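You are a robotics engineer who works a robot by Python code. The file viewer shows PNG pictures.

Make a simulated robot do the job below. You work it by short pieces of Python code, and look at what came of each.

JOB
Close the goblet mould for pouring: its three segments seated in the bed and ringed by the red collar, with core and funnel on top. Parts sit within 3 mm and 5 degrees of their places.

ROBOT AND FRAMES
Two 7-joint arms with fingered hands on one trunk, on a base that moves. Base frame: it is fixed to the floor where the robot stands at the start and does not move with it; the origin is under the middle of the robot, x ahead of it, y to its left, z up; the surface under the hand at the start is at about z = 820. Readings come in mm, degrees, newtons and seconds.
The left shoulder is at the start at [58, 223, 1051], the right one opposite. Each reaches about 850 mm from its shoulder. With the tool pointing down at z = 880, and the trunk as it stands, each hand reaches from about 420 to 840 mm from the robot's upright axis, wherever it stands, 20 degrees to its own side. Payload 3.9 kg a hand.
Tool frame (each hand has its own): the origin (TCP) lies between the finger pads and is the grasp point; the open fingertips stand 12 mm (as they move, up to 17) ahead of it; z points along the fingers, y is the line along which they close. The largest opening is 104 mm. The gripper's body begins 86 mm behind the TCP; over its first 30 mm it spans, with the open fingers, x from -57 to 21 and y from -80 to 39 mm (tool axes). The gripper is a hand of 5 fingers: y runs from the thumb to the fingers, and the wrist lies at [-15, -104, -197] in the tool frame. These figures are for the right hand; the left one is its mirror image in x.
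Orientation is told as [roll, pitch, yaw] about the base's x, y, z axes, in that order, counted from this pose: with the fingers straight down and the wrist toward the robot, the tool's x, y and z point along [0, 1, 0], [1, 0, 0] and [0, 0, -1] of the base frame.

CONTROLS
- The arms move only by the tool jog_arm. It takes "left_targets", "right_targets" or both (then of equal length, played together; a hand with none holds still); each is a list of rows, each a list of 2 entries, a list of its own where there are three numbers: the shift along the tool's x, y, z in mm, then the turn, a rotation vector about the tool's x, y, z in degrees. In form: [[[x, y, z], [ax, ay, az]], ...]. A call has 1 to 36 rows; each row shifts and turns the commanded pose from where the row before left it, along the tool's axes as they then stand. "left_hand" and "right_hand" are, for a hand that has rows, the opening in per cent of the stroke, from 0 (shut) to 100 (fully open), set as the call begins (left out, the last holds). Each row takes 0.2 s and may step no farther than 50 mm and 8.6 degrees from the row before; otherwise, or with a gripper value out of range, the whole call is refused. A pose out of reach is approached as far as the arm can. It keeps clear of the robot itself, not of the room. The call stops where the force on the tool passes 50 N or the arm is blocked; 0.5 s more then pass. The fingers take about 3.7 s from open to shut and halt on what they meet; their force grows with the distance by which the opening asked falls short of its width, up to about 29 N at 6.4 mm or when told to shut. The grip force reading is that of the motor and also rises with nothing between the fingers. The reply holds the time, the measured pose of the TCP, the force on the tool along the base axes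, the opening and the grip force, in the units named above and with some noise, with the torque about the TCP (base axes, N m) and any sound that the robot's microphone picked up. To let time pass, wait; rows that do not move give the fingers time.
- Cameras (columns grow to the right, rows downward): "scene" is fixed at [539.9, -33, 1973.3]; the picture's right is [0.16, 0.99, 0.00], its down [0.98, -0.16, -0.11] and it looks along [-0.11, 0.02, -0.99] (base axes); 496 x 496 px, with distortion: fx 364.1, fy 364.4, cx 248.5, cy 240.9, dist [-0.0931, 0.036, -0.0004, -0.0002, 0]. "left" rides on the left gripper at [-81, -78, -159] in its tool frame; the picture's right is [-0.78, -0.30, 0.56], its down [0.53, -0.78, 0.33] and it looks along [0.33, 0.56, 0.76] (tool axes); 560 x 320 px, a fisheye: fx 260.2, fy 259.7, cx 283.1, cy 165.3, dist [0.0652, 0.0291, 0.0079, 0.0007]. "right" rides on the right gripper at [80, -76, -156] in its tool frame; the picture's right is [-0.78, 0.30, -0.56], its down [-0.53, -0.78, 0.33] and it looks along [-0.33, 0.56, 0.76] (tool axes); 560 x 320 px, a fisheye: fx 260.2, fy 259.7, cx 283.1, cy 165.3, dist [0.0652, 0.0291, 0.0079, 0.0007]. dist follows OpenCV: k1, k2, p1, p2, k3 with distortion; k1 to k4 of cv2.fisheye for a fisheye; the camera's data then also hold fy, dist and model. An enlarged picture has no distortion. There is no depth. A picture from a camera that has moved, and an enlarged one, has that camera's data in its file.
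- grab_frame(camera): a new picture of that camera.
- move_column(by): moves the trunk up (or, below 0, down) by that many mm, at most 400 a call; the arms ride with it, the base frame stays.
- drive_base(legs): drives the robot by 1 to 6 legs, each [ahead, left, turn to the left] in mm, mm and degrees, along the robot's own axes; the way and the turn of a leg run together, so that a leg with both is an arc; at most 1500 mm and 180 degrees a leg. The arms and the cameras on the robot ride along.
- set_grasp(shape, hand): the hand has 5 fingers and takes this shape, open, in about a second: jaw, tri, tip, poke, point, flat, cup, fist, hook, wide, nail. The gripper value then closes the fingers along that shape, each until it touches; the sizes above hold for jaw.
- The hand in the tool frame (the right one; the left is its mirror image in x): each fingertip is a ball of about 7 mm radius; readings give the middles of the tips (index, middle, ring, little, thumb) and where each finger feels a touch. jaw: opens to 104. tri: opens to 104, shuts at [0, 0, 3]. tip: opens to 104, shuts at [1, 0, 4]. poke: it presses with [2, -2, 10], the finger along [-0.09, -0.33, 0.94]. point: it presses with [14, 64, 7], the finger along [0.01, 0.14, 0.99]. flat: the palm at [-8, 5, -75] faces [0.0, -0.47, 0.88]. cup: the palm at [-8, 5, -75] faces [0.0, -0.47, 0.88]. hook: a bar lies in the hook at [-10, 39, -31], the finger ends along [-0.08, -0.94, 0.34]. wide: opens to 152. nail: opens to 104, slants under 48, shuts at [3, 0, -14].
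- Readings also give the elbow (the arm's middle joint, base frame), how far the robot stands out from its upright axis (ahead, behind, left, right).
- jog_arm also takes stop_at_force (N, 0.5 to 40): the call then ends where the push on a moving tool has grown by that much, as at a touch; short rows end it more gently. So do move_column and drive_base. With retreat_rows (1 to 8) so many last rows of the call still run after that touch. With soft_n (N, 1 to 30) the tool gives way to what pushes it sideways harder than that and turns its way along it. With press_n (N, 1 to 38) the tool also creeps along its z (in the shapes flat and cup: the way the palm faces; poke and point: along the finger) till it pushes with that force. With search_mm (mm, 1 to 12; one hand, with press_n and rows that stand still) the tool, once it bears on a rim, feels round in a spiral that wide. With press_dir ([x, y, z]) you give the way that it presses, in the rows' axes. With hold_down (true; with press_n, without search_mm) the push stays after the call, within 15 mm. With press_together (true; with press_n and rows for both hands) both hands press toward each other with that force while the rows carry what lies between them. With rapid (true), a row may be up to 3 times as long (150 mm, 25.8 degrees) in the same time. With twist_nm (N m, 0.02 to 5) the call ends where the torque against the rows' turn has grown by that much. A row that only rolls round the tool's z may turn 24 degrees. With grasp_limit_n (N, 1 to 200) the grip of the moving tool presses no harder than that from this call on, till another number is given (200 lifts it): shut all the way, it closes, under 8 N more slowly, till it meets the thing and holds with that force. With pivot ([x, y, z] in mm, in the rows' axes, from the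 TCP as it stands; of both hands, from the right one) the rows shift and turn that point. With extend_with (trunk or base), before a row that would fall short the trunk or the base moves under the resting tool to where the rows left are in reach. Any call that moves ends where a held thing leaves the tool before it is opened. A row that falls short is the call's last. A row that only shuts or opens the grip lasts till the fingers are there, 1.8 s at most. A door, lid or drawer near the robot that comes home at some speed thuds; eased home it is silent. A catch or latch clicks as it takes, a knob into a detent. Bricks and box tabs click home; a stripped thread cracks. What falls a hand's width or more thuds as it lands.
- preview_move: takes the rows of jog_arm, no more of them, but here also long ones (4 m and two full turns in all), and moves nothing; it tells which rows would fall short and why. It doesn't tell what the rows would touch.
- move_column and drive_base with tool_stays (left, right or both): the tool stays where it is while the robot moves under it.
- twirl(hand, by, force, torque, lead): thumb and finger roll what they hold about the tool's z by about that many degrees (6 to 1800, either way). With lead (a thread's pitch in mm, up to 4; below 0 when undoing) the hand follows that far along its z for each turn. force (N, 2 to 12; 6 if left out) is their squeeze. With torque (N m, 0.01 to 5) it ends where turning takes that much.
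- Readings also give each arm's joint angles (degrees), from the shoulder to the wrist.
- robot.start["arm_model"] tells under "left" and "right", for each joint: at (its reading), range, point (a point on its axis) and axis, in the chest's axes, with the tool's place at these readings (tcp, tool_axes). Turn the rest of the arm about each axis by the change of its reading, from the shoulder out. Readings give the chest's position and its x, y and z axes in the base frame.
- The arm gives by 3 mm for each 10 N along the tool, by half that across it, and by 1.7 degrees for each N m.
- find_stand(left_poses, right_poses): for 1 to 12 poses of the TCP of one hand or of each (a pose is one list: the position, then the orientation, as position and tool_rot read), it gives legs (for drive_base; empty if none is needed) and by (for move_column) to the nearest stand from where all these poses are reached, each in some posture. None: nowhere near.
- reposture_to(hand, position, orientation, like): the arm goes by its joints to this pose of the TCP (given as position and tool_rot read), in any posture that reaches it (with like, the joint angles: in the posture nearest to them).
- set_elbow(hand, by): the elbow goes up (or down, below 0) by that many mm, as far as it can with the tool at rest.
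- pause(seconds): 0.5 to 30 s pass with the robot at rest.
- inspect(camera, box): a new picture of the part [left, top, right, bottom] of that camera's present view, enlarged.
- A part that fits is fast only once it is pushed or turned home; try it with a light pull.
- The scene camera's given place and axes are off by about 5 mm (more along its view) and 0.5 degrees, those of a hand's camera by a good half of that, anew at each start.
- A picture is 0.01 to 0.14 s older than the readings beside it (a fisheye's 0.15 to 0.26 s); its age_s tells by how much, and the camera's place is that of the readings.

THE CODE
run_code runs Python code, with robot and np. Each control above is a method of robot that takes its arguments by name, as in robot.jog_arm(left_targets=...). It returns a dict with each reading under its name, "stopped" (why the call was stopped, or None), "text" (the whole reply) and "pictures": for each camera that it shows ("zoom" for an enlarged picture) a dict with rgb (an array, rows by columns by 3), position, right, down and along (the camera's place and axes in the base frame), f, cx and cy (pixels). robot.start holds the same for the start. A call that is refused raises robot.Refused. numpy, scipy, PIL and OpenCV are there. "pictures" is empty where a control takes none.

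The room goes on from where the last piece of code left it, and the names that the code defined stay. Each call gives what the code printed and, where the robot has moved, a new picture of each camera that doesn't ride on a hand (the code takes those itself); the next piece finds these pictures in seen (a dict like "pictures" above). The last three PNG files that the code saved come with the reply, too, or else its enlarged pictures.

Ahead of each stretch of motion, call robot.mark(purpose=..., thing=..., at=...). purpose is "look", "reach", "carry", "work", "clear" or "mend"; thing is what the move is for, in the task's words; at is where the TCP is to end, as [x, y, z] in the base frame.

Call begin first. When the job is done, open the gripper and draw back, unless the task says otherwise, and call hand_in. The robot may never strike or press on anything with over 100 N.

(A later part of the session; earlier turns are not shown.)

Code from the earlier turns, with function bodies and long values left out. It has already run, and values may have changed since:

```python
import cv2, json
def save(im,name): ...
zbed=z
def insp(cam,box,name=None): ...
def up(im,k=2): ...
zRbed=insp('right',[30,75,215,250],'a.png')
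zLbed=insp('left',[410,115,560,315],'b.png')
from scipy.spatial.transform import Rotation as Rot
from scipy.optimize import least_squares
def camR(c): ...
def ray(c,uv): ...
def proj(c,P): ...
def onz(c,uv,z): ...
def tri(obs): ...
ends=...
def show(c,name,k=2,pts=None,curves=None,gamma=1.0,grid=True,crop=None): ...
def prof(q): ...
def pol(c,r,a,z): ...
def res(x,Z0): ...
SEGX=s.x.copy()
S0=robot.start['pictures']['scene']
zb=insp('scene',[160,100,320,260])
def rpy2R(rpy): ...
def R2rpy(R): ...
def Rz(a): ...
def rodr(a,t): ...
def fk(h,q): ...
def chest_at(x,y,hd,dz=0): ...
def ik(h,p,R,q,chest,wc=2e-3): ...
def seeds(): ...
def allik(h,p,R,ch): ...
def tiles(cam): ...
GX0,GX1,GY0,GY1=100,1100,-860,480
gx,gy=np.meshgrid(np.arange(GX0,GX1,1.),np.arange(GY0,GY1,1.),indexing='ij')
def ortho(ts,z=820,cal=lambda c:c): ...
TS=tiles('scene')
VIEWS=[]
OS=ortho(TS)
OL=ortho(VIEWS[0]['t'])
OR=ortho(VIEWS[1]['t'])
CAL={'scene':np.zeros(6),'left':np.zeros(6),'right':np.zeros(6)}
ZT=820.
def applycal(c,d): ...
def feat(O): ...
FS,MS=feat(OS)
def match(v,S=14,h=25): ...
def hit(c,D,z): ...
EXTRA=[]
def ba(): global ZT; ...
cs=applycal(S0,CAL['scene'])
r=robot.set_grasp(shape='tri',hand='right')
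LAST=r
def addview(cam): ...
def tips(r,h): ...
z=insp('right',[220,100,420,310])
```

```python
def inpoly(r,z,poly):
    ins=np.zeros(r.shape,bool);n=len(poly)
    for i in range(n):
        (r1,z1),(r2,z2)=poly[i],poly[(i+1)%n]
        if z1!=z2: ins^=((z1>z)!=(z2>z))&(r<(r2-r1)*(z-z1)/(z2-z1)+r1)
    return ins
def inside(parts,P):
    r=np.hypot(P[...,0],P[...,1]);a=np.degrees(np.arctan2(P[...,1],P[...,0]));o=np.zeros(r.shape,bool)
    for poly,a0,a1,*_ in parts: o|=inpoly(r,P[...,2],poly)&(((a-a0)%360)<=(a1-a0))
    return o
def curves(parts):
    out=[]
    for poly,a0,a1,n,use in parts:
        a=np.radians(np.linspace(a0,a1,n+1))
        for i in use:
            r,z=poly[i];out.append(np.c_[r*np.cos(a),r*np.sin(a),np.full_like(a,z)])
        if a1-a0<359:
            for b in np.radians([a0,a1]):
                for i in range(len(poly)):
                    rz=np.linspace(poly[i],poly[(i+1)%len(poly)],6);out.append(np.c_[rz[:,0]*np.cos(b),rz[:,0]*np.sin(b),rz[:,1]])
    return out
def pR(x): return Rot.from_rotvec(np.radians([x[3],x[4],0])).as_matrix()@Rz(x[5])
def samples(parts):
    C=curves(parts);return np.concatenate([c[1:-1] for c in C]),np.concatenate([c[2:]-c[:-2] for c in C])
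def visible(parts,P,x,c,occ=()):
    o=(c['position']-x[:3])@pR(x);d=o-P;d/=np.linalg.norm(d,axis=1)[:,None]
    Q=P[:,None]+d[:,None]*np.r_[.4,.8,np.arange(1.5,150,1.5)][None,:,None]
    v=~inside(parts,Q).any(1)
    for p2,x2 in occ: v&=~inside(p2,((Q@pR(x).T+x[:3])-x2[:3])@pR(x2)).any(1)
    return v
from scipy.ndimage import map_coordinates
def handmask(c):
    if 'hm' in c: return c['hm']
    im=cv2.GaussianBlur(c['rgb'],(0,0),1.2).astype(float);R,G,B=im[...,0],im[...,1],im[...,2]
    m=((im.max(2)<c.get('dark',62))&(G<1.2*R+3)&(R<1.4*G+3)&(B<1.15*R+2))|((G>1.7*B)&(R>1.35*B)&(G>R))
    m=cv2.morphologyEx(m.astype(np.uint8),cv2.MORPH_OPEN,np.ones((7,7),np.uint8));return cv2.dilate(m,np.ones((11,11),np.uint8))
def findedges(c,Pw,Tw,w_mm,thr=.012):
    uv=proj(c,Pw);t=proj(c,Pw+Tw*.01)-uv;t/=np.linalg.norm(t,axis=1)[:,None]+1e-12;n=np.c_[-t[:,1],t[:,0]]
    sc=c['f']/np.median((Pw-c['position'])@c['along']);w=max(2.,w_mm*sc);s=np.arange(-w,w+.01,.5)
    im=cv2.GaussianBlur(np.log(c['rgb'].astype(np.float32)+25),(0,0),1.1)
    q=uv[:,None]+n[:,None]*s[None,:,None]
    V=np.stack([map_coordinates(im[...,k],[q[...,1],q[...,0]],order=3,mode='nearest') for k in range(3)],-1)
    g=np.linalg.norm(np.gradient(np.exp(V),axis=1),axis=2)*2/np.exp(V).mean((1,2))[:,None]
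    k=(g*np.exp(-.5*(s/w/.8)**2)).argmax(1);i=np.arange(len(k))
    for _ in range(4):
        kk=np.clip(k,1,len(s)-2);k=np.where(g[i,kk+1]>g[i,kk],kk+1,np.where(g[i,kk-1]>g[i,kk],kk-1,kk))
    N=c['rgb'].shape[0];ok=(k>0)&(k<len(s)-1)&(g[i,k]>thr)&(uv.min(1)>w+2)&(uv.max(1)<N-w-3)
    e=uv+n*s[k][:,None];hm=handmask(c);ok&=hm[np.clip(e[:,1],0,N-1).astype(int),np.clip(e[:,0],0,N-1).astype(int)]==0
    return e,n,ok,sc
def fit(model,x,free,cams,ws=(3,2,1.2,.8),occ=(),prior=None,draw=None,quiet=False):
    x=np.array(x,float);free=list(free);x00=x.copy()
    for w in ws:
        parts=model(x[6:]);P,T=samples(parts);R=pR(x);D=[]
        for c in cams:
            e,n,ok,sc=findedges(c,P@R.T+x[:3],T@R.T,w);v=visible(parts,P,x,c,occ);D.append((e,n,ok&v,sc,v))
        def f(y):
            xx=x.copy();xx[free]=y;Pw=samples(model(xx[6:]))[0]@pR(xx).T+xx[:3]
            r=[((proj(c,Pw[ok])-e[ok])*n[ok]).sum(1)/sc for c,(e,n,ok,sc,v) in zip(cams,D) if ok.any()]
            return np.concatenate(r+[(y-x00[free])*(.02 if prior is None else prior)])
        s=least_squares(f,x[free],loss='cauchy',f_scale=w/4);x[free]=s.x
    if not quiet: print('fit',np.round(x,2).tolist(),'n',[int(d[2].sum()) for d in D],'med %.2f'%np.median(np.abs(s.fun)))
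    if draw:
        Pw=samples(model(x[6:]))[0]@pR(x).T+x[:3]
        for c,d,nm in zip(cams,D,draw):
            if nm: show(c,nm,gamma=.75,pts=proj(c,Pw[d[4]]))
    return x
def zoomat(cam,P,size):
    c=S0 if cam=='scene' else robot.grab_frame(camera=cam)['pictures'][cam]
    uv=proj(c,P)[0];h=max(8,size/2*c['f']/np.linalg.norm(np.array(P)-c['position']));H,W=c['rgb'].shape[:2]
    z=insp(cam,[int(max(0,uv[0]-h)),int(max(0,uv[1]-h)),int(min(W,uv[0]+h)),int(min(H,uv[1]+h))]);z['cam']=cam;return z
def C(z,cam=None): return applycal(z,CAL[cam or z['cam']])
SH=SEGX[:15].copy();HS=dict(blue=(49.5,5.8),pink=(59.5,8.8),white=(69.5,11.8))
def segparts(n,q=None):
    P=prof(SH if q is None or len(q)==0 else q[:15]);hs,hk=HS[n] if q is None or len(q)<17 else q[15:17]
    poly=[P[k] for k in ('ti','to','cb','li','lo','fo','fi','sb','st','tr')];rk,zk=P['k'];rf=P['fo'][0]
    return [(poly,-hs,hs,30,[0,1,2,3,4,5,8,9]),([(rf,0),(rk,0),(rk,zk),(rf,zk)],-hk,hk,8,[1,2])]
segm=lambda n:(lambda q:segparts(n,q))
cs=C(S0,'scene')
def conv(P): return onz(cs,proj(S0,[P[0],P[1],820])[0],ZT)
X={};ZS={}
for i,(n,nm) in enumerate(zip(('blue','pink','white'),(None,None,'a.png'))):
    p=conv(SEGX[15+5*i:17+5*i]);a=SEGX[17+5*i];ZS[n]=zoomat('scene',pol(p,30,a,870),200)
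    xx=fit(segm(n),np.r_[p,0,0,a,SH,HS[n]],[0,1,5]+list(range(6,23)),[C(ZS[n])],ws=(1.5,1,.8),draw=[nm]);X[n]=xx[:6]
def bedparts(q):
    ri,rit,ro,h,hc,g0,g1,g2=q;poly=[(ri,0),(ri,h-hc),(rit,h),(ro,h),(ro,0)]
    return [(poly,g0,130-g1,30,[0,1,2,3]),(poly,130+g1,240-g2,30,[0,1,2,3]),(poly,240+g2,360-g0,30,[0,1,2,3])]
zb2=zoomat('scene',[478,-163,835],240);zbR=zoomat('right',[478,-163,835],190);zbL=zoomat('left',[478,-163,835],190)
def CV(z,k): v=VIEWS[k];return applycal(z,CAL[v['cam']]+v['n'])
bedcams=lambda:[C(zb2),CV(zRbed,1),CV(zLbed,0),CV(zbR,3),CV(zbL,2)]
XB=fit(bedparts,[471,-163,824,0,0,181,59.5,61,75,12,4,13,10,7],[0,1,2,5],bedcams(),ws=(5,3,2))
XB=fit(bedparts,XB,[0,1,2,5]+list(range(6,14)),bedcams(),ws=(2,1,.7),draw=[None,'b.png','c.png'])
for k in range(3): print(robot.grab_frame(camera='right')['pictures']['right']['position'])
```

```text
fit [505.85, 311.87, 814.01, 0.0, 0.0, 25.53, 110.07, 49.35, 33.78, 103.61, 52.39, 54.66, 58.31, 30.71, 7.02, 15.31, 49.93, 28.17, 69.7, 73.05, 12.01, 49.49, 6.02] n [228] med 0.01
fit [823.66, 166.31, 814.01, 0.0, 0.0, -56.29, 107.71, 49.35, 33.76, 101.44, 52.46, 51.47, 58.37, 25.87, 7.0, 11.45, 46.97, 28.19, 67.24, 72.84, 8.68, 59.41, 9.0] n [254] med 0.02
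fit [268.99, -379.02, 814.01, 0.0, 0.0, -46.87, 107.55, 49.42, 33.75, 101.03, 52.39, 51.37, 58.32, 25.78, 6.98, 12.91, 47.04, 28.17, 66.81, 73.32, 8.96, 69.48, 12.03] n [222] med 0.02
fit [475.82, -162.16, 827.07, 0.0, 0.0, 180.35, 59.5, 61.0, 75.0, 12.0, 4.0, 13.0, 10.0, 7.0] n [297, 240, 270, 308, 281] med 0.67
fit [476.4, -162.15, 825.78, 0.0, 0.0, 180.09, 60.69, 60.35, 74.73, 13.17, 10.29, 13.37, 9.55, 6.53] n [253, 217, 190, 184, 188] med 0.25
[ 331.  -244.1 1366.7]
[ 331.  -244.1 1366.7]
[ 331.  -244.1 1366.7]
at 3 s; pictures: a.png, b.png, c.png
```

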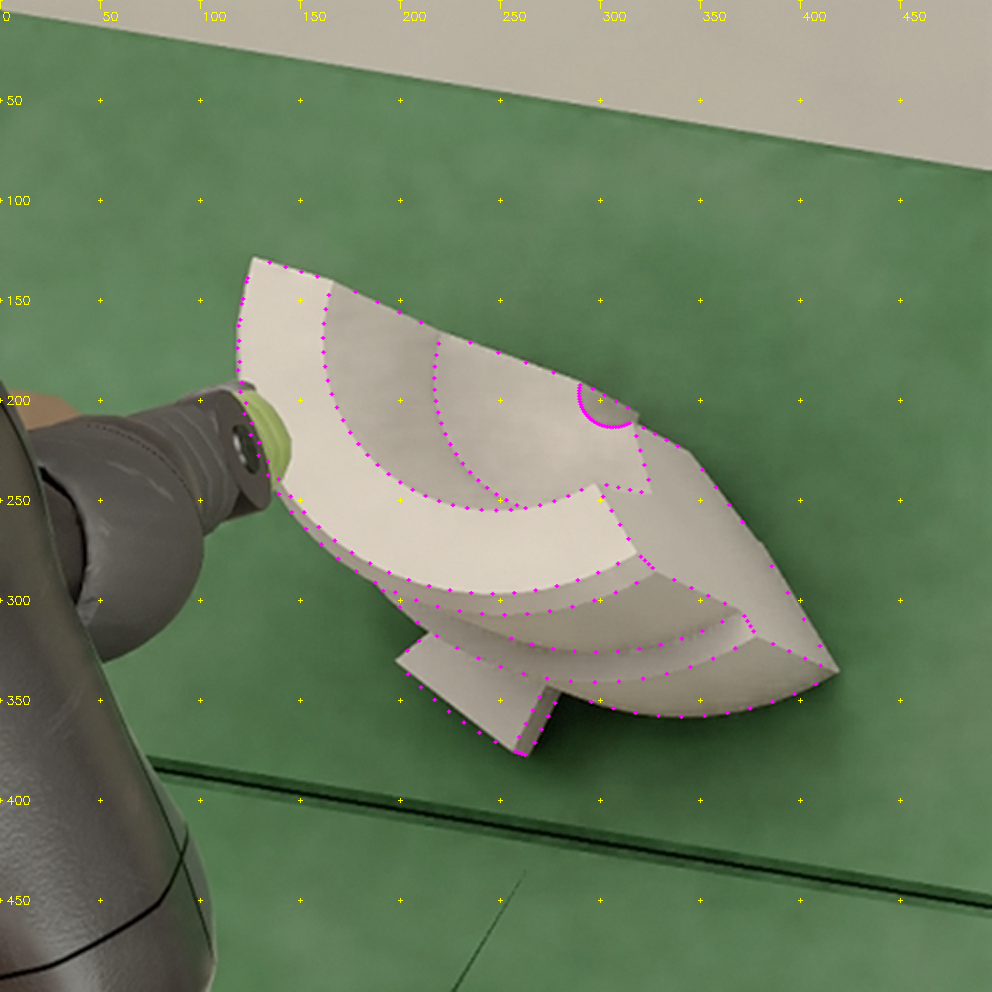

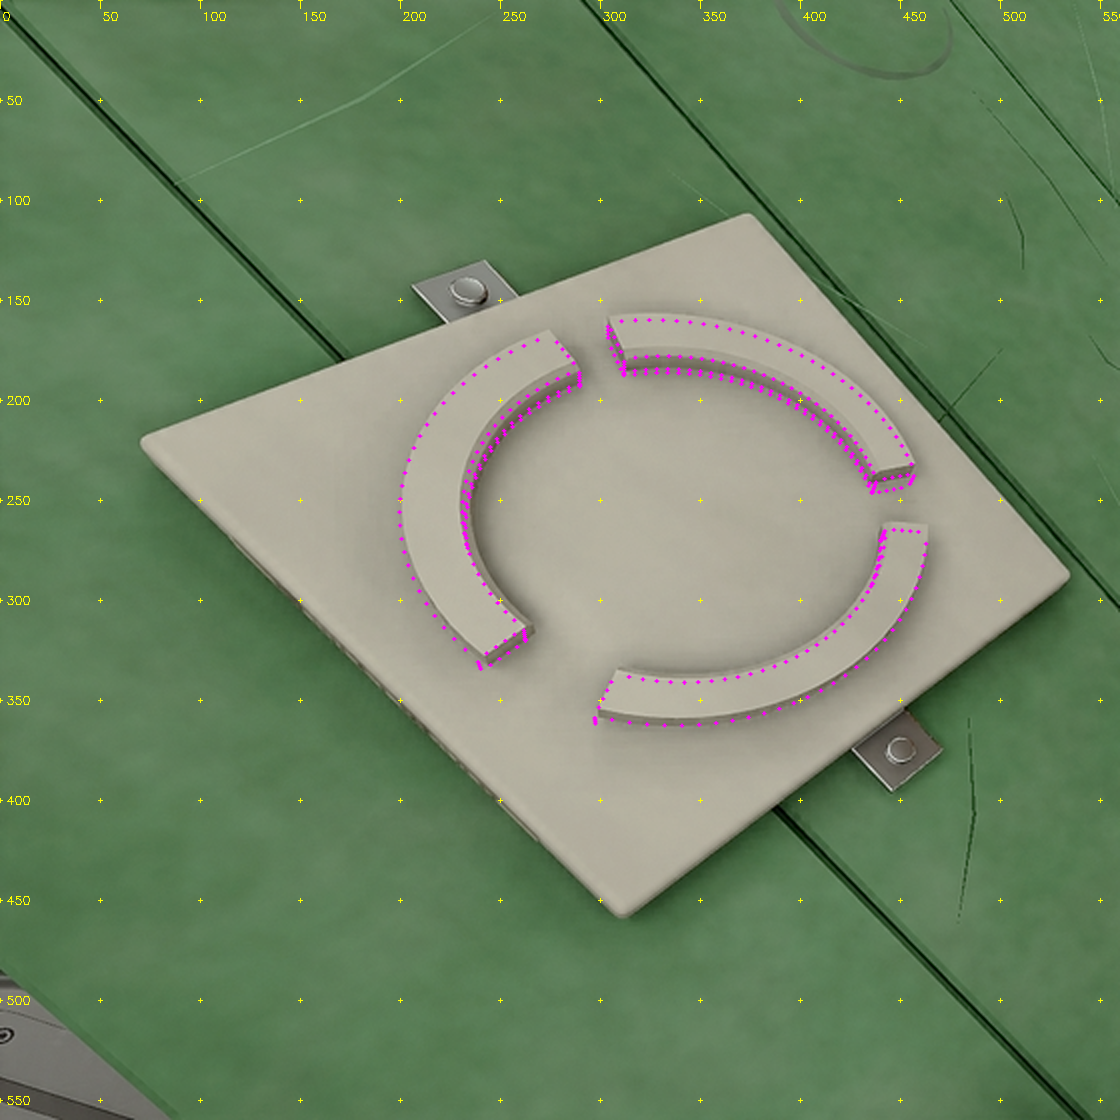

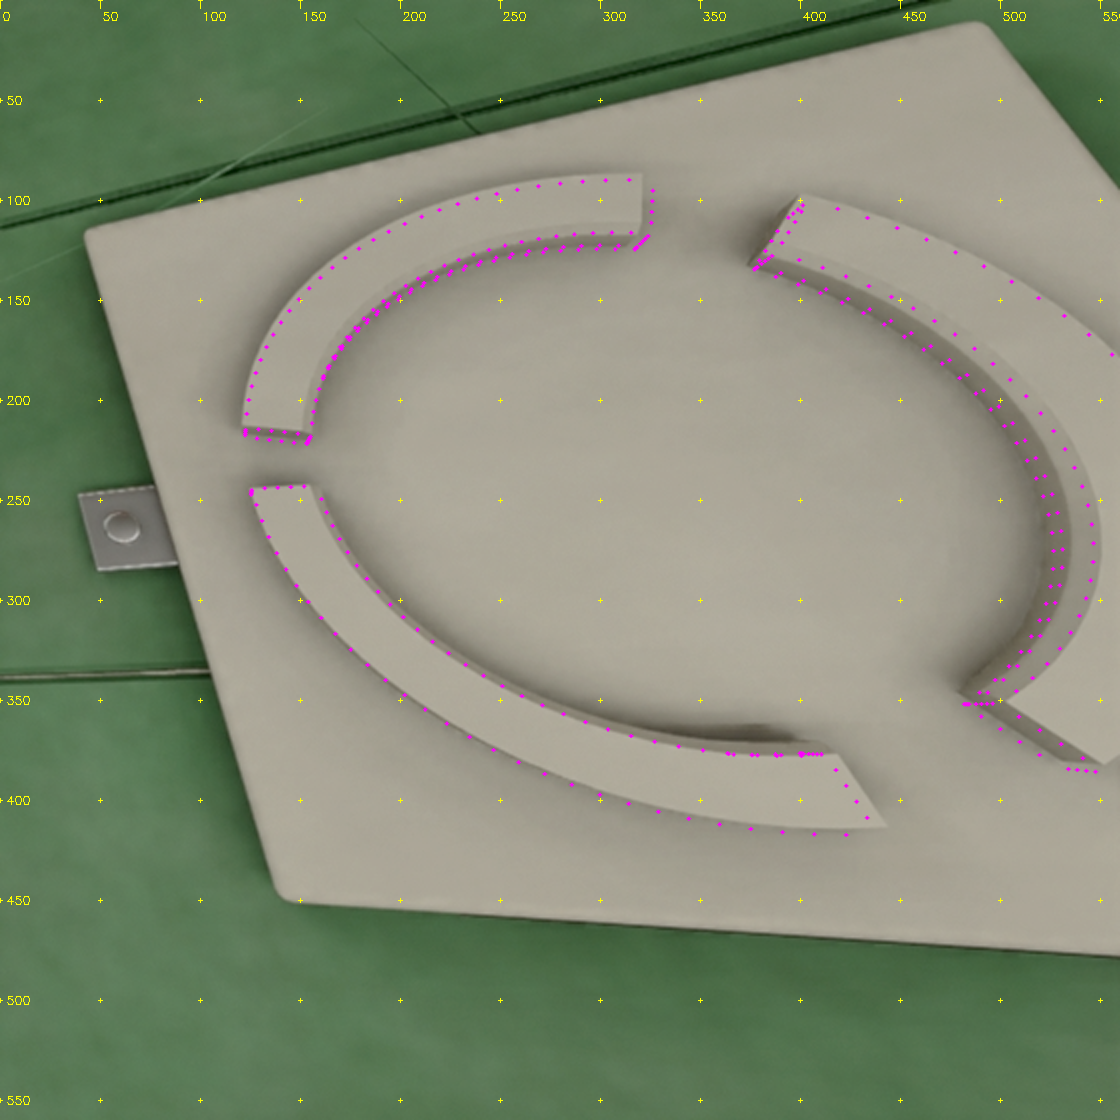

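```python
SH=np.array([107.6,49.4,33.76,101.2,52.4,51.4,58.35,25.8,7.0,12,47.0,28.18,67.0,73.3,8.8]);HS=dict(blue=(49.5,6),pink=(59.5,9),white=(69.5,12))
def segparts(n,q=None):
    P=prof(SH if q is None or len(q)==0 else q[:15]);hs,hk=HS[n] if q is None or len(q)<17 else q[15:17]
    poly=[P[k] for k in ('ti','to','cb','li','lo','fo','fi','sb','st','tr')];rk,zk=P['k'];rf=P['fo'][0]
    return [(poly,-hs,hs,30,[0,1,2,3,4,5,8,9]),([(rf,0),(rk,0),(rk,zk),(rf,zk)],-hk,hk,8,[])]
for n in X: X[n]=fit(segm(n),X[n],[0,1,5],[C(ZS[n])],ws=(1.5,1,.7))
E=np.array([tri([(C(zbed,'scene'),a),(CV(zRbed,1),b),(CV(zLbed,0),c)])[0] for a,b,c in ends])
for e in E: d=e[:2]-XB[:2];print(e,np.hypot(*d).round(1),np.degrees(np.arctan2(d[1],d[0])).round(1))
def bedparts(q):
    ri,rit,ro,h,hc,g0,a1,a2,a3,a4=q;poly=[(ri,0),(ri,h-hc),(rit,h),(ro,h),(ro,0)]
    return [(poly,g0,a1,30,[0,1,2,3]),(poly,a2,a3,30,[0,1,2,3]),(poly,a4,360-g0,30,[0,1,2,3])]
XB=fit(bedparts,[476.4,-162.1,828,0,0,180.1,60.3,62.5,75,12,3,13.4,120,140,233,247],[0,1,2,5,11,12,13,14,15],bedcams(),ws=(2,1))
XB=fit(bedparts,XB,[0,1,2,5]+list(range(6,16)),bedcams(),ws=(1.2,1,.7,.6),draw=['a.png','b.png','c.png'])
def chest(r): return (np.array(r['chest position']),np.array(r['chest axes']).T)
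q0=np.array(LAST['right_joint angles']);ch=chest(LAST)
g=pol(X['white'],42,X['white'][5],ZT+108-12);yw=X['white'][5]+180
for dz in (0,50,70):
    print(dz,{k:(round(v[0]),v[1].round(0),v[2].round(0)) for k,v in allik('right',g+[0,0,dz],rpy2R([0,0,yw]),ch).items() if k=='B+'})
    q1=ik('right',g+[0,0,dz],rpy2R([0,0,yw]),[100,70,-90,100,120,-100,-105],ch);print(q1)
for t in np.linspace(0,1,11):
    p,R,ps,_=fk('right',q0+(q1[0]-q0)*t);print(ch[1]@p+ch[0],ch[1]@ps[5]+ch[0],ch[1]@ps[3]+ch[0])
```

```text
fit [505.86, 312.73, 814.01, 0.0, 0.0, 25.62] n [218] med 0.01
fit [823.71, 166.29, 814.01, 0.0, 0.0, -56.29] n [246] med 0.00
fit [269.0, -379.0, 814.01, 0.0, 0.0, -46.91] n [223] med 0.00
[ 405.2 -179.8  837.9] 73.4 -166.1
[ 419.1 -176.1  840.7] 59.0 -166.3
[ 405.2 -146.8  840.5] 72.8 167.8
[ 417.9 -149.3  841.6] 59.9 167.6
[506.5 -93.1 841.8] 75.3 66.5
[ 501.7 -105.2  839.6] 62.3 66.1
[ 520.9 -101.6  842.1] 75.1 53.7
[ 512.9 -112.5  845.1] 61.6 53.7
[ 535.1 -209.   840.4] 75.1 -38.6
[ 524.1 -199.1  844.2] 60.3 -37.7
[ 516.4 -225.   841. ] 74.5 -57.5
[ 508.8 -213.   839.1] 60.3 -57.5
fit [476.75, -161.62, 828.9, 0.0, 0.0, 181.01, 60.3, 62.5, 75.0, 12.0, 3.0, 13.08, 119.48, 139.91, 232.17, 245.67] n [252, 272, 240, 272, 224] med 0.29
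fit [477.24, -161.29, 828.1, 0.0, 0.0, 181.32, 60.07, 61.58, 74.69, 13.94, 4.74, 12.97, 118.89, 139.34, 232.06, 245.76] n [270, 302, 260, 287, 240] med 0.23
0 {'B+': (20, array([  94.,   81., -105.,   98.,  121.,  -95., -118.]), array([  93., -543., 1175.]))}
(array([  94.1,   80.6, -105. ,   97.6,  121.5,  -94.5, -118.4]), np.float64(0.0005190784023617284), np.float64(20.488337211354136), array([  92.6, -543.4, 1175. ]))
50 {'B+': (15, array([ 107.,   81., -110.,   99.,  125., -100., -115.]), array([  87., -545., 1188.]))}
(array([ 106.6,   81.5, -110.1,   98.9,  124.6, -100.4, -114.7]), np.float64(0.0009026905315291975), np.float64(14.576658730381965), array([  86.6, -544.6, 1187.9]))
70 {'B+': (12, array([ 112.,   81., -112.,   99.,  126., -103., -113.]), array([  85., -545., 1193.]))}
(array([ 111.8,   81.5, -112.3,   99.1,  126. , -102.7, -113.2]), np.float64(0.0011259555941244383), np.float64(12.255443029267468), array([  85.4, -544.6, 1193. ]))
[ 406.3 -323.  1210.8] [ 301.4 -337.8 1407.8] [ 181.7 -508.7 1188.1]
[ 393.  -226.2 1215.5] [ 319.6 -339.9 1393.6] [ 173.5 -513.1 1192.4]
[ 368.2 -153.8 1265.6] [ 336.5 -345.3 1376.9] [ 164.9 -517.3 1195.8]
[ 372.7 -131.3 1348.5] [ 351.6 -353.8 1357.9] [ 155.9 -521.4 1198.4]
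[ 427.7 -167.5 1419.9] [ 364.6 -365.4 1336.9] [ 146.6 -525.3 1200.2]
[ 516.1 -250.1 1429.6] [ 375.1 -379.6 1314. ] [ 136.9 -529.1 1201.1]
[ 591.2 -348.4 1354.8] [ 382.7 -396.2 1289.3] [ 127.  -532.7 1201.2]
[ 606.  -425.2 1217.8] [ 387.2 -414.6 1263.2] [ 116.8 -536.1 1200.4]
[ 543.1 -455.4 1075.5] [ 388.4 -434.4 1235.7] [ 106.5 -539.3 1198.7]
[ 425.  -440.6  987.1] [ 386.  -454.9 1206.9] [  96.  -542.1 1196.3]
[ 297.7 -409.7  980. ] [ 380.1 -475.7 1177.2] [  85.4 -544.6 1193. ]
at 3 s; pictures: a.png, b.png, c.png
```

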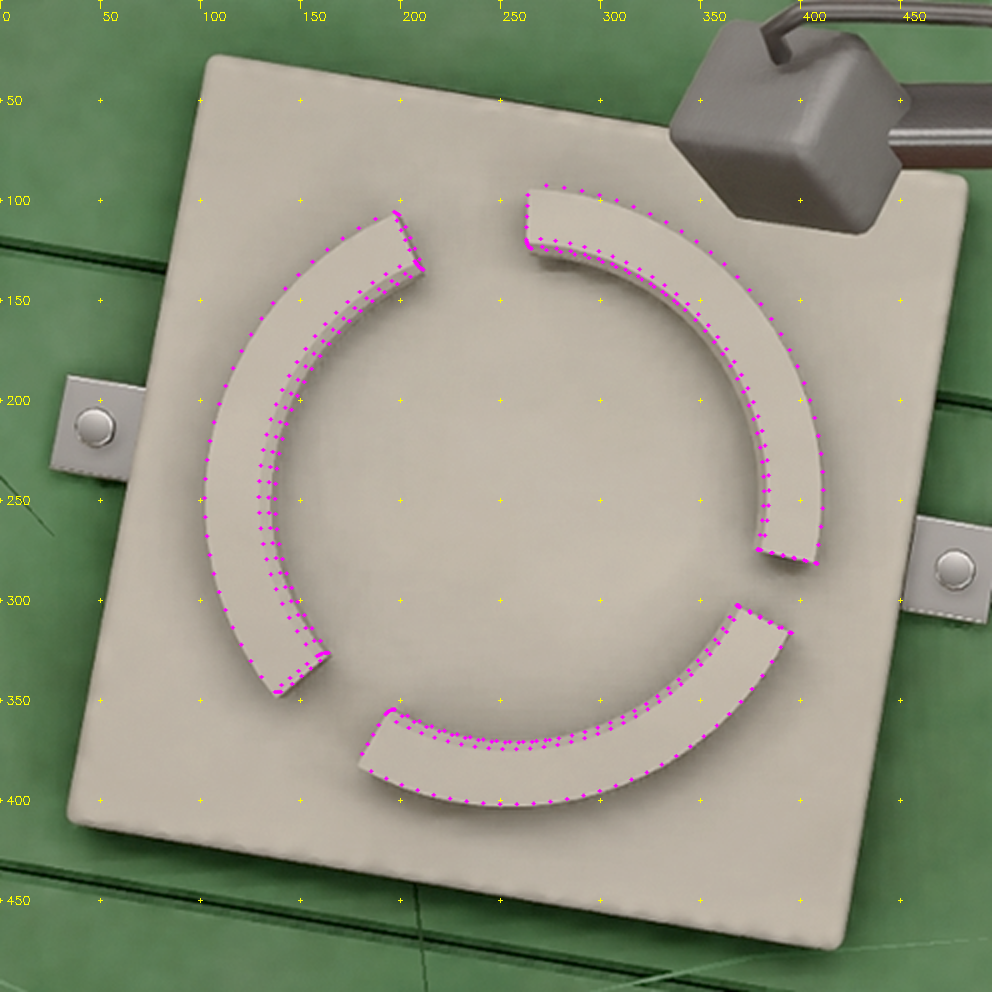

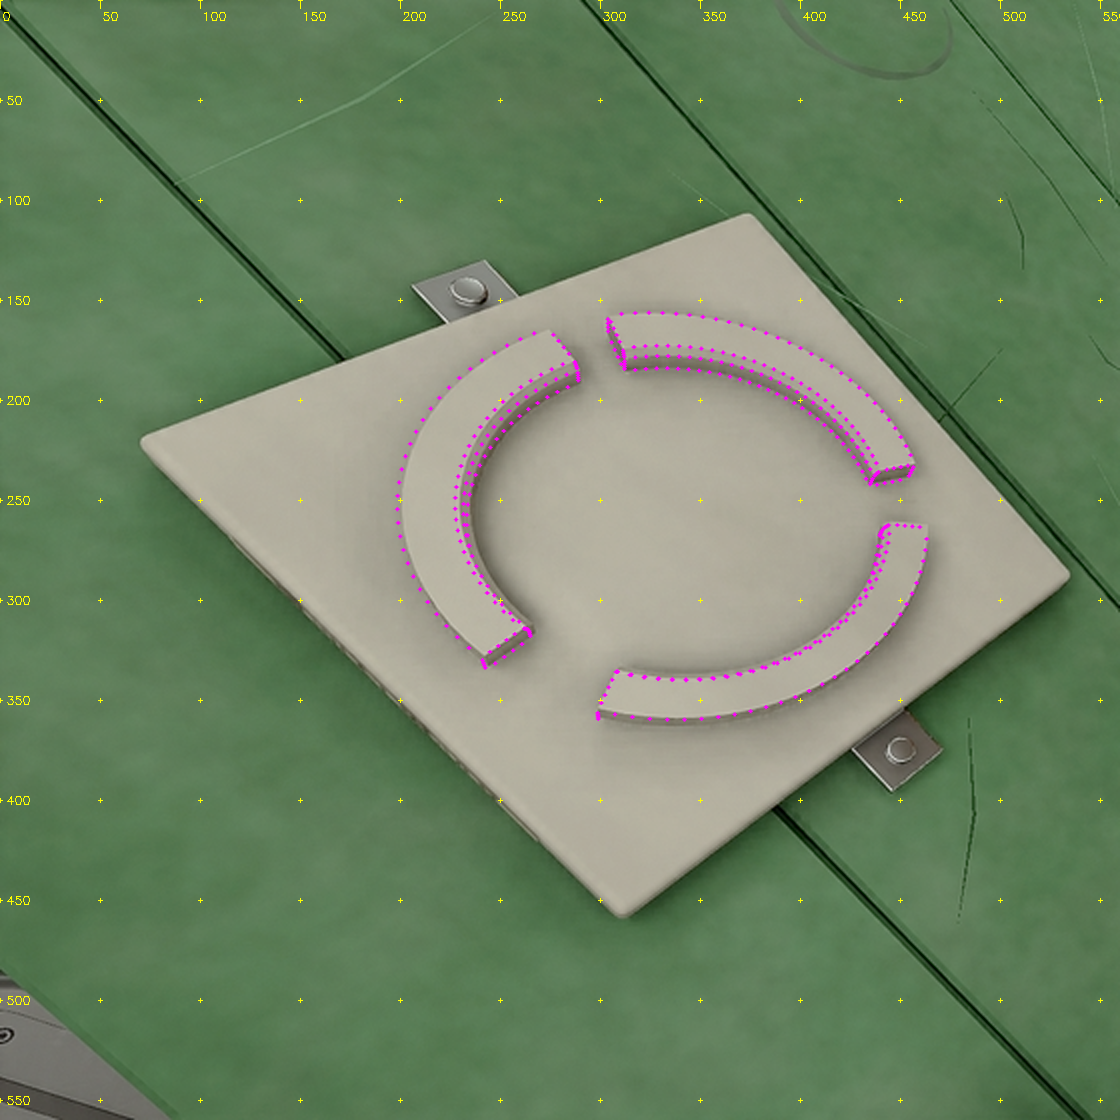

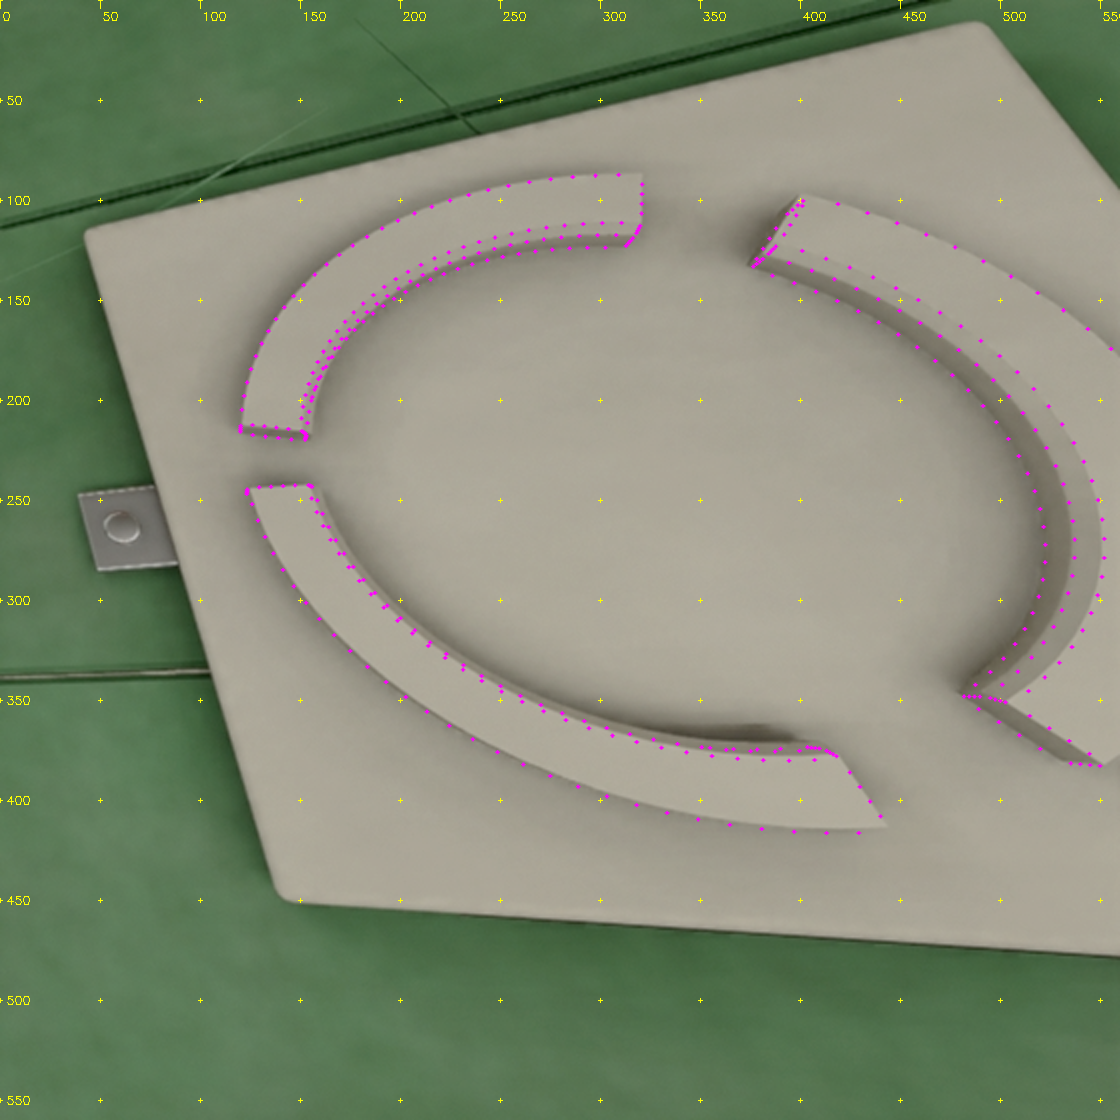

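```python
XB=np.array([478,-161.2,828.5,0,0,181.3,59.3,61.2,74,13,4,13,120,140,233,247.])
XB=fit(bedparts,XB,[0,1,5,6,7,8,11,12,13,14,15],[C(zb2)],ws=(1.2,.8,.6,.5))
XB=fit(bedparts,XB,[0,1,2,5]+list(range(6,16)),bedcams(),ws=(1,.7,.6,.5),draw=['a.png'])
CH1=chest(LAST)
def chest_at(x,y,hd,dz=0): return (Rz(hd)@(CH1[0]-[-1.7,2.2,0])+[x,y,dz],Rz(hd)@CH1[1])
NT=np.array([np.cos(np.radians(-18.7)),np.sin(np.radians(-18.7))]);E0=onz(cs,(250,219),ZT)[:2]@NT;print('edge',E0,onz(cs,(392,240),ZT)[:2]@NT)
for u in [(160,455),(807,465),(595,737),(735,665),(250,680)]: print(onz(C(zb,'scene'),np.array(u)/2,340))
def gp(n,z=910): return pol(X[n],42,X[n][5],z),X[n][5]
TA=dict(white=XB[5]-360,pink=XB[5]+130-360,blue=XB[5]+240-360)
def lp(n,z=925): return pol(XB,42,TA[n],z),TA[n]
QS={h:np.array(LAST[h+'_joint angles']) for h in ('left','right')}
def pathm(h,pts,ch,q=None,verbose=False):
    q=QS[h] if q is None else q;ms=[]
    for p,yw in pts:
        q,e,mg,el=ik(h,p,rpy2R([0,0,yw]),q,ch);ms.append(mg if e<1 else -e)
        if verbose: print(np.round(p),round(yw),q.round(0),round(e,1),el.round(0))
    return np.round(ms).astype(int)
def carry(n,k=5):
    (a,ya),(b,yb)=gp(n,950),lp(n,950);return [gp(n)]+[(a+(b-a)*t,ya+(yb-ya)*t) for t in np.linspace(0,1,k)]+[lp(n)]
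for st in [(0,0,0),(0,0,-10),(20,0,-20),(40,0,-30),(60,60,-20),(80,100,-30),(100,150,-30),(130,230,-30),(150,300,-35),(150,300,-50)]:
    ch=chest_at(*st);print(st,round(E0-NT@st[:2]),'W',pathm('right',carry('white'),ch),'B',pathm('left',carry('blue',2),ch),'P',pathm('left',carry('pink',2),ch))
```

```text
fit [478.01, -161.64, 828.5, 0.0, 0.0, 180.91, 59.12, 61.29, 74.33, 13.0, 4.0, 12.72, 120.19, 142.46, 232.94, 246.78] n [375] med 0.00
fit [477.75, -161.77, 829.18, 0.0, 0.0, 180.87, 59.1, 61.28, 74.34, 12.62, 3.21, 12.74, 120.23, 142.87, 233.23, 246.76] n [360, 367, 366, 384, 378] med 0.00
edge 321.6147020825466 317.36517179698757
[  -8.4 -240.7  340. ]
[ 82.3 239.8 340. ]
[260.3  46.3 340. ]
[224.3 158.8 340. ]
[ 174.  -200.3  340. ]
(0, 0, 0) 322 W [ 1 -4  9 15 16 17 19] B [34 38 -4 -4] P [-189 -190   19   19]
(0, 0, -10) 322 W [ 7  6 17 18 15 13 15] B [31 34 10 10] P [-167 -169   32   32]
(20, 0, -20) 303 W [11 10 21 20 15 10 12] B [24 22 16 19] P [-139 -142   46   43]
(40, 0, -30) 284 W [15 14 24 21 13  6  6] B [15 13 18 20] P [-117 -121   35   36]
(60, 60, -20) 284 W [11 10 15 19 17 15 17] B [13 12 11 11] P [-108 -110   35   35]
(80, 100, -30) 278 W [21 20 23 20 16 12 14] B [ 2  1 14 15] P [-78 -80  40  39]
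(100, 150, -30) 275 W [27 25 24 19 16 13 14] B [ -6 -13   6   6] P [-59 -61  30  30]
(130, 230, -30) 272 W [38 37 23 18 15 13 14] B [ -7 -14 -36 -36] P [-34 -35  15  15]
(150, 300, -35) 276 W [19 20 32 22 15 10 11] B [  0  -5 -71 -71] P [-12 -12   6   5]
(150, 300, -50) 276 W [15 17 42 26 15  2  3] B [-44 -52 -11 -12] P [ 4  4 28 27]
at 3 s; pictures: a.png
```

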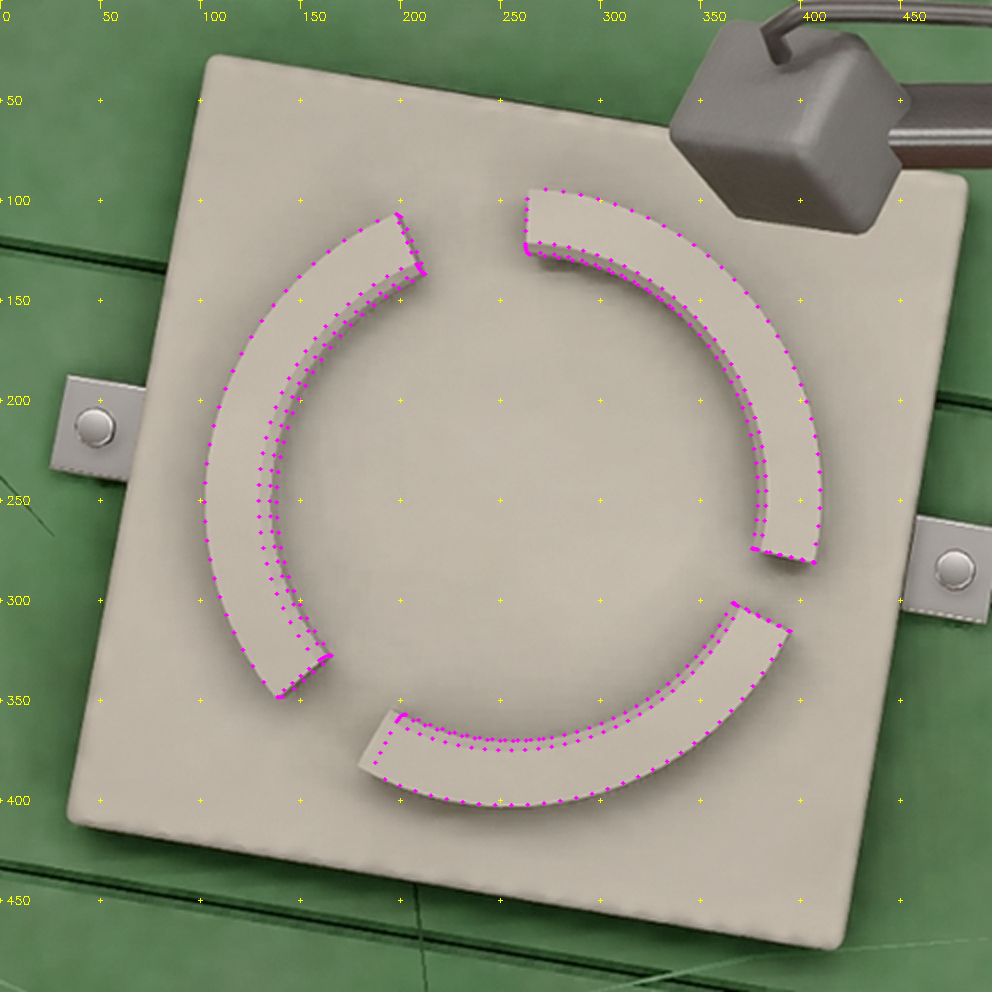

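```python
def findedges(c,Pw,Tw,w_mm,thr=.012):
    uv=proj(c,Pw);t=proj(c,Pw+Tw*.01)-uv;t/=np.linalg.norm(t,axis=1)[:,None]+1e-12;n=np.c_[-t[:,1],t[:,0]]
    sc=c['f']/np.median((Pw-c['position'])@c['along']);w=max(2.,w_mm*sc);s=np.arange(-w,w+.01,.5)
    im=cv2.GaussianBlur(c['rgb'].astype(np.float32)+25,(0,0),1.1)
    q=uv[:,None]+n[:,None]*s[None,:,None]
    V=sum(np.stack([map_coordinates(im[...,k],[q[...,1]+o*t[:,1:],q[...,0]+o*t[:,:1]],order=3,mode='nearest') for k in range(3)],-1) for o in (-1.5,1.5))/2
    g=np.linalg.norm(np.gradient(V,axis=1),axis=2)*2/V.mean((1,2))[:,None]
    k=(g*np.exp(-.5*(s/w/.8)**2)).argmax(1);i=np.arange(len(k))
    for _ in range(4):
        kk=np.clip(k,1,len(s)-2);k=np.where(g[i,kk+1]>g[i,kk],kk+1,np.where(g[i,kk-1]>g[i,kk],kk-1,kk))
    N=c['rgb'].shape[0];ok=(k>0)&(k<len(s)-1)&(g[i,k]>thr)&(uv.min(1)>w+2)&(uv.max(1)<N-w-3)
    kk=np.clip(k,1,len(s)-2);a,b,cc=g[i,kk-1],g[i,kk],g[i,kk+1];sub=np.clip(.25*(a-cc)/np.minimum(a-2*b+cc,-1e-9),-.25,.25)
    e=uv+n*(s[k]+sub)[:,None];hm=handmask(c);ok&=hm[np.clip(e[:,1],0,N-1).astype(int),np.clip(e[:,0],0,N-1).astype(int)]==0
    return e,n,ok,sc
def bedparts(q):
    ri,rit,ro,h,hc,g=q;poly=[(ri,0),(ri,h-hc),(rit,h),(ro,h),(ro,0)]
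    return [(poly,12+g,121-g,30,[0,1,2,3]),(poly,139+g,234-g,30,[0,1,2,3]),(poly,246+g,348-g,30,[0,1,2,3])]
XB=fit(bedparts,np.r_[XB[:11],.75],[0,1,2,5]+list(range(6,12)),bedcams(),ws=(1,1,.7,.7))
for n in X:
    fit(segm(n),np.r_[X[n],SH,HS[n]],[0,1,5]+list(range(6,23)),[C(ZS[n])],ws=(1.5,1,1,.8))
    X[n]=fit(segm(n),X[n],[0,1,5],[C(ZS[n])],ws=(1.5,1,.7))
def onedge(y,d): return (320-d-NT[1]*y)/NT[0]
for y in (300,350,400,450):
    for hd in (-30,-40,-50,-60):
        st=(round(onedge(y,280)),y,hd);ch=chest_at(*st);print(st,'P',pathm('left',[gp('pink',990)]+carry('pink',3),ch))
for y in (0,40,80):
  for d in (290,330):
    for hd in (-15,-22,-29):
        st=(round(onedge(y,d)),y,hd);ch=chest_at(*st)
        print(st,'W',pathm('right',carry('white'),ch),'B',pathm('left',carry('blue',2),ch),'C',pathm('right',[((530,-415,920),-50),((478,-161,1040),-30),((490,-540,900),-65),((478,-161,1060),-30)],ch),'col',pathm('left',[((540,135,830),90),((478,-84,890),0),((410,-123,960),60)],ch))
```

```text
fit [477.75, -161.77, 829.39, 0.0, 0.0, 180.89, 59.07, 61.27, 74.38, 12.42, 3.2, 0.73] n [366, 380, 376, 399, 388] med 0.10
fit [505.74, 312.96, 814.01, 0.0, 0.0, 25.54, 106.61, 49.56, 33.86, 100.37, 52.62, 51.06, 58.59, 24.31, 6.99, 11.95, 46.35, 28.23, 66.4, 73.51, 8.42, 49.47, 6.1] n [222] med 0.02
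fit [505.85, 312.71, 814.01, 0.0, 0.0, 25.62] n [220] med 0.06
fit [823.67, 166.33, 814.01, 0.0, 0.0, -56.29, 107.72, 49.44, 33.77, 101.52, 52.48, 51.71, 58.42, 23.79, 6.97, 12.14, 47.06, 28.2, 67.21, 73.64, 8.9, 59.46, 9.09] n [245] med 0.02
fit [823.72, 166.31, 814.01, 0.0, 0.0, -56.26] n [242] med 0.05
fit [268.99, -378.94, 814.01, 0.0, 0.0, -46.93, 107.62, 49.49, 33.77, 101.3, 52.45, 51.78, 58.4, 24.46, 6.98, 12.38, 47.22, 28.17, 67.16, 73.53, 8.98, 69.48, 12.11] n [225] med 0.03
fit [269.0, -378.98, 814.01, 0.0, 0.0, -46.92] n [224] med 0.05
(144, 300, -30) P [-26 -25 -24  34  -7  -8]
(144, 300, -40) P [-9 -8 -8 42 14 13]
(144, 300, -50) P [ 1  2  2 45 28 28]
(144, 300, -60) P [ 3  6  5 42 42 41]
(161, 350, -30) P [-18 -18 -17  25 -49 -50]
(161, 350, -40) P [ 1  1  1 41 -5 -6]
(161, 350, -50) P [ 7 10  9 46 17 16]
(161, 350, -60) P [11 14 12 43 32 32]
(178, 400, -30) P [-15 -15 -14  12 -92 -94]
(178, 400, -40) P [  4   5   5  30 -47 -49]
(178, 400, -50) P [12 15 13 46 -7 -8]
(178, 400, -60) P [16 20 18 44 20 20]
(195, 450, -30) P [ -16  -17  -16  -14 -136 -138]
(195, 450, -40) P [  5   5   6  18 -90 -92]
(195, 450, -50) P [ 14  17  16  36 -49 -50]
(195, 450, -60) P [ 20  24  23  46 -15 -16]
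(32, 0, -15) W [ 5  4 15 19 16 15 16] B [24 23 16 16] C [38 31 38 32] col [20 33 14]
(32, 0, -22) W [11  9 21 20 15 11 12] B [20 19 16 19] C [33 34 39 34] col [20 28 20]
(32, 0, -29) W [16 15 24 20 13  5  5] B [17 15 17 19] C [36 28 41 28] col [18 22 21]
(-11, 0, -15) W [13 12 20 19 13  8 10] B [31 33 16 15] C [41 34 40 33] col [20 36 15]
(-11, 0, -22) W [19 17 23 19 11  1  2] B [29 28 18 19] C [40 31 42 31] col [20 34 19]
(-11, 0, -29) W [ 24  23  24  19   8 -19 -19] B [25 24 16 19] C [35 24 41 24] col [19 29 20]
(45, 40, -15) W [ 8  6 13 18 17 16 17] B [20 19 10  9] C [35 31 38 32] col [20 32  8]
(45, 40, -22) W [13 11 19 20 16 13 14] B [15 14 14 17] C [33 33 40 32] col [20 31 14]
(45, 40, -29) W [18 17 24 21 14  9 10] B [12 10 15 18] C [39 35 42 35] col [19 28 19]
(3, 40, -15) W [14 13 19 18 14 11 12] B [29 28  9  9] C [36 33 40 34] col [20 35  9]
(3, 40, -22) W [20 18 22 19 13  6  7] B [24 23 16 16] C [39 36 42 37] col [20 33 16]
(3, 40, -29) W [23 24 24 20 10 -3 -3] B [20 19 17 18] C [36 31 43 30] col [19 31 19]
(59, 80, -15) W [11  9  9 16 16 16 18] B [16 15  2  2] C [31 27 38 28] col [20 26  1]
(59, 80, -22) W [15 14 19 19 16 14 15] B [11 10 10 10] C [37 33 40 34] col [20 30  8]
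(59, 80, -29) W [21 19 23 20 15 11 12] B [ 7  6 14 16] C [39 37 43 35] col [20 29 14]
(17, 80, -15) W [17 16 19 17 14 12 13] B [25 24  1  1] C [35 32 41 33] col [18 28  2]
(17, 80, -22) W [22 21 22 19 14  8  9] B [20 19 10 10] C [36 36 43 37] col [19 33  9]
(17, 80, -29) W [28 27 25 20 12  2  3] B [16 14 14 16] C [43 37 38 37] col [19 31 16]
at 3 s; pictures: none, as the robot has not moved
```

```python
SH=np.array([107.65,49.46,33.77,101.4,52.46,51.75,58.4,24.2,6.98,12.2,47.15,28.18,67.2,73.55,8.9])
def cur(h,r=None):
    r=r or LAST;return np.array(r[h+'_position'],float),rpy2R(r[h+'_tool_rot'])
def torows(p,R,seq):
    rows=[]
    for p2,R2 in seq:
        rows.append([(R.T@(p2-p)).tolist(),np.degrees(Rot.from_matrix(R.T@R2).as_rotvec()).tolist()]);p,R=np.array(p2,float),R2
    return rows
def rel(st,pts): return [(Rz(-st[2])@(np.array(p)-[st[0],st[1],0])+[-1.7,2.2,0],rpy2R([0,0,yw-st[2]])) for p,yw in pts]
for st in [(170,370,-58),(178,400,-60)]:
    print(st,robot.preview_move(left_targets=torows(*cur('left'),rel(st,[gp('pink',990)]+carry('pink',3))))['text'])
for st in [(40,35,-22),(50,50,-25)]:
    print(st,robot.preview_move(right_targets=torows(*cur('right'),rel(st,[gp('white',980)]+carry('white',6))))['text'])
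    print(st,robot.preview_move(left_targets=torows(*cur('left'),rel(st,[gp('blue',980)]+carry('blue',3))))['text'])
    pathm('right',[gp('white',980)]+carry('white',6),chest_at(*st),verbose=True)
    pathm('left',[gp('blue',980)]+carry('blue',3),chest_at(*st),verbose=True)
```

```text
(170, 370, -58) every row is in reach
left fingertips at the last pose, as now bent (base frame): [[712.0, -11.0, 923.0], [710.0, 6.0, 922.0], [708.0, 23.0, 926.0], [703.0, 38.0, 945.0], [595.0, -23.0, 924.0]]
(178, 400, -60) every row is in reach
left fingertips at the last pose, as now bent (base frame): [[734.0, -8.0, 923.0], [731.0, 9.0, 922.0], [729.0, 26.0, 926.0], [723.0, 40.0, 945.0], [617.0, -24.0, 924.0]]
(40, 35, -22) right hand would fall short: row 7, 8, 9 (row 7: the arm would meet the other arm; short by 33.0 mm and 15.0 degrees; the last pose is in reach with the trunk moved by 50.0 mm; with extend_with the robot looks for a place from which the rows are in reach)
right fingertips at the last pose, as now bent (base frame): [[387.0, -61.0, 923.0], [379.0, -45.0, 922.0], [434.0, -4.0, 978.0], [431.0, 7.0, 981.0], [491.0, -7.0, 924.0]]
(40, 35, -22) every row is in reach
left fingertips at the last pose, as now bent (base frame): [[496.0, 81.0, 922.0], [479.0, 84.0, 921.0], [462.0, 87.0, 925.0], [447.0, 86.0, 944.0], [475.0, -34.0, 924.0]]
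[ 298. -410.  980.] -47 [  89.   74.  -86.  133. -127.   87.  -95.] 0.0 [ -38. -510. 1172.]
[ 298. -410.  910.] -47 [  88.   73. -101.  131. -139.   79.  -88.] 0.0 [ -31. -510. 1165.]
[ 298. -410.  950.] -47 [  96.   73. -101.  133. -131.   82.  -91.] 0.0 [ -36. -510. 1181.]
[ 325. -360.  950.] -73 [ 113.   48. -121.  127. -117.   93.  -49.] 0.0 [  94. -479. 1251.]
[ 353. -311.  950.] -100 [ 116.   27. -125.  113.  -93.   95.  -23.] 0.0 [ 184. -409. 1291.]
[ 381. -261.  950.] -126 [ 115.   13. -126.   95.  -71.   97.   -6.] 0.0 [ 234. -348. 1292.]
[ 408. -212.  950.] -153 [ 111.    4. -125.   76.  -55.  100.    9.] 0.0 [ 265. -305. 1272.]
[ 436. -162.  950.] -179 [ 105.   -2. -122.   60.  -43.  103.   29.] 0.0 [ 283. -277. 1241.]
[ 436. -162.  925.] -179 [ 102.   -2. -121.   59.  -46.  102.   29.] 0.0 [ 286. -278. 1222.]
[544. 331. 980.] 26 [  70.   95.  -69.  129. -126.   83.  -95.] 0.0 [ 258.  539. 1189.]
[544. 331. 910.] 26 [  35.   94.  -51.  127. -136.   73.  -86.] 0.0 [ 271.  533. 1193.]
[544. 331. 950.] 26 [  26.   99.  -35.  129. -129.   74.  -88.] 0.0 [ 265.  533. 1219.]
[521. 103. 950.] 43 [ 113.   40. -121.  120. -107.   96.  -37.] 0.0 [ 446.  322. 1263.]
[ 498. -125.  950.] 61 [ 109.   -5. -122.   73.  -79.   98.  -27.] 0.0 [ 415.   70. 1265.]
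[ 498. -125.  925.] 61 [ 106.   -5. -121.   73.  -82.   98.  -26.] 0.0 [ 420.   68. 1244.]
(50, 50, -25) right hand would fall short: row 7, 8, 9 (row 7: the arm would meet the other arm; short by 36.0 mm and 17.0 degrees; the last pose is in reach with the trunk moved by 50.0 mm; with extend_with the robot looks for a place from which the rows are in reach)
right fingertips at the last pose, as now bent (base frame): [[387.0, -58.0, 923.0], [379.0, -42.0, 922.0], [431.0, 1.0, 978.0], [428.0, 12.0, 981.0], [489.0, 1.0, 924.0]]
(50, 50, -25) every row is in reach
left fingertips at the last pose, as now bent (base frame): [[488.0, 89.0, 922.0], [471.0, 91.0, 921.0], [454.0, 93.0, 925.0], [439.0, 92.0, 944.0], [474.0, -27.0, 924.0]]
[ 298. -410.  980.] -47 [  78.   72.  -74.  131. -128.   87. -101.] 0.0 [ -49. -490. 1154.]
[ 298. -410.  910.] -47 [  83.   72.  -95.  129. -138.   77.  -93.] 0.0 [ -45. -491. 1157.]
[ 298. -410.  950.] -47 [  95.   72. -100.  130. -131.   79.  -94.] 0.0 [ -47. -491. 1180.]
[ 325. -360.  950.] -73 [ 112.   48. -119.  126. -118.   92.  -53.] 0.0 [  79. -467. 1246.]
[ 353. -311.  950.] -100 [ 116.   26. -125.  112.  -94.   94.  -25.] 0.0 [ 172. -400. 1290.]
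[ 381. -261.  950.] -126 [ 115.   12. -126.   95.  -73.   96.   -8.] 0.0 [ 227. -340. 1292.]
[ 408. -212.  950.] -153 [ 111.    3. -125.   76.  -56.  100.    7.] 0.0 [ 259. -296. 1272.]
[ 436. -162.  950.] -179 [ 105.   -3. -122.   60.  -44.  103.   27.] 0.0 [ 279. -267. 1242.]
[ 436. -162.  925.] -179 [ 102.   -3. -121.   59.  -47.  102.   27.] 0.0 [ 282. -269. 1223.]
[544. 331. 980.] 26 [  72.   99.  -72.  134. -126.   84.  -92.] 0.0 [ 273.  549. 1195.]
[544. 331. 910.] 26 [  38.   99.  -56.  132. -137.   73.  -80.] 0.0 [ 292.  541. 1210.]
[544. 331. 950.] 26 [  32.  103.  -44.  133. -129.   74.  -82.] 0.0 [ 283.  540. 1238.]
[521. 103. 950.] 43 [ 115.   40. -123.  123. -105.   97.  -32.] 0.0 [ 469.  318. 1268.]
[ 498. -125.  950.] 61 [ 110.   -5. -122.   74.  -77.   98.  -24.] 0.0 [ 428.   69. 1268.]
[ 498. -125.  925.] 61 [ 106.   -5. -122.   74.  -80.   98.  -23.] 0.0 [ 433.   67. 1247.]
at 3 s; pictures: scene
```

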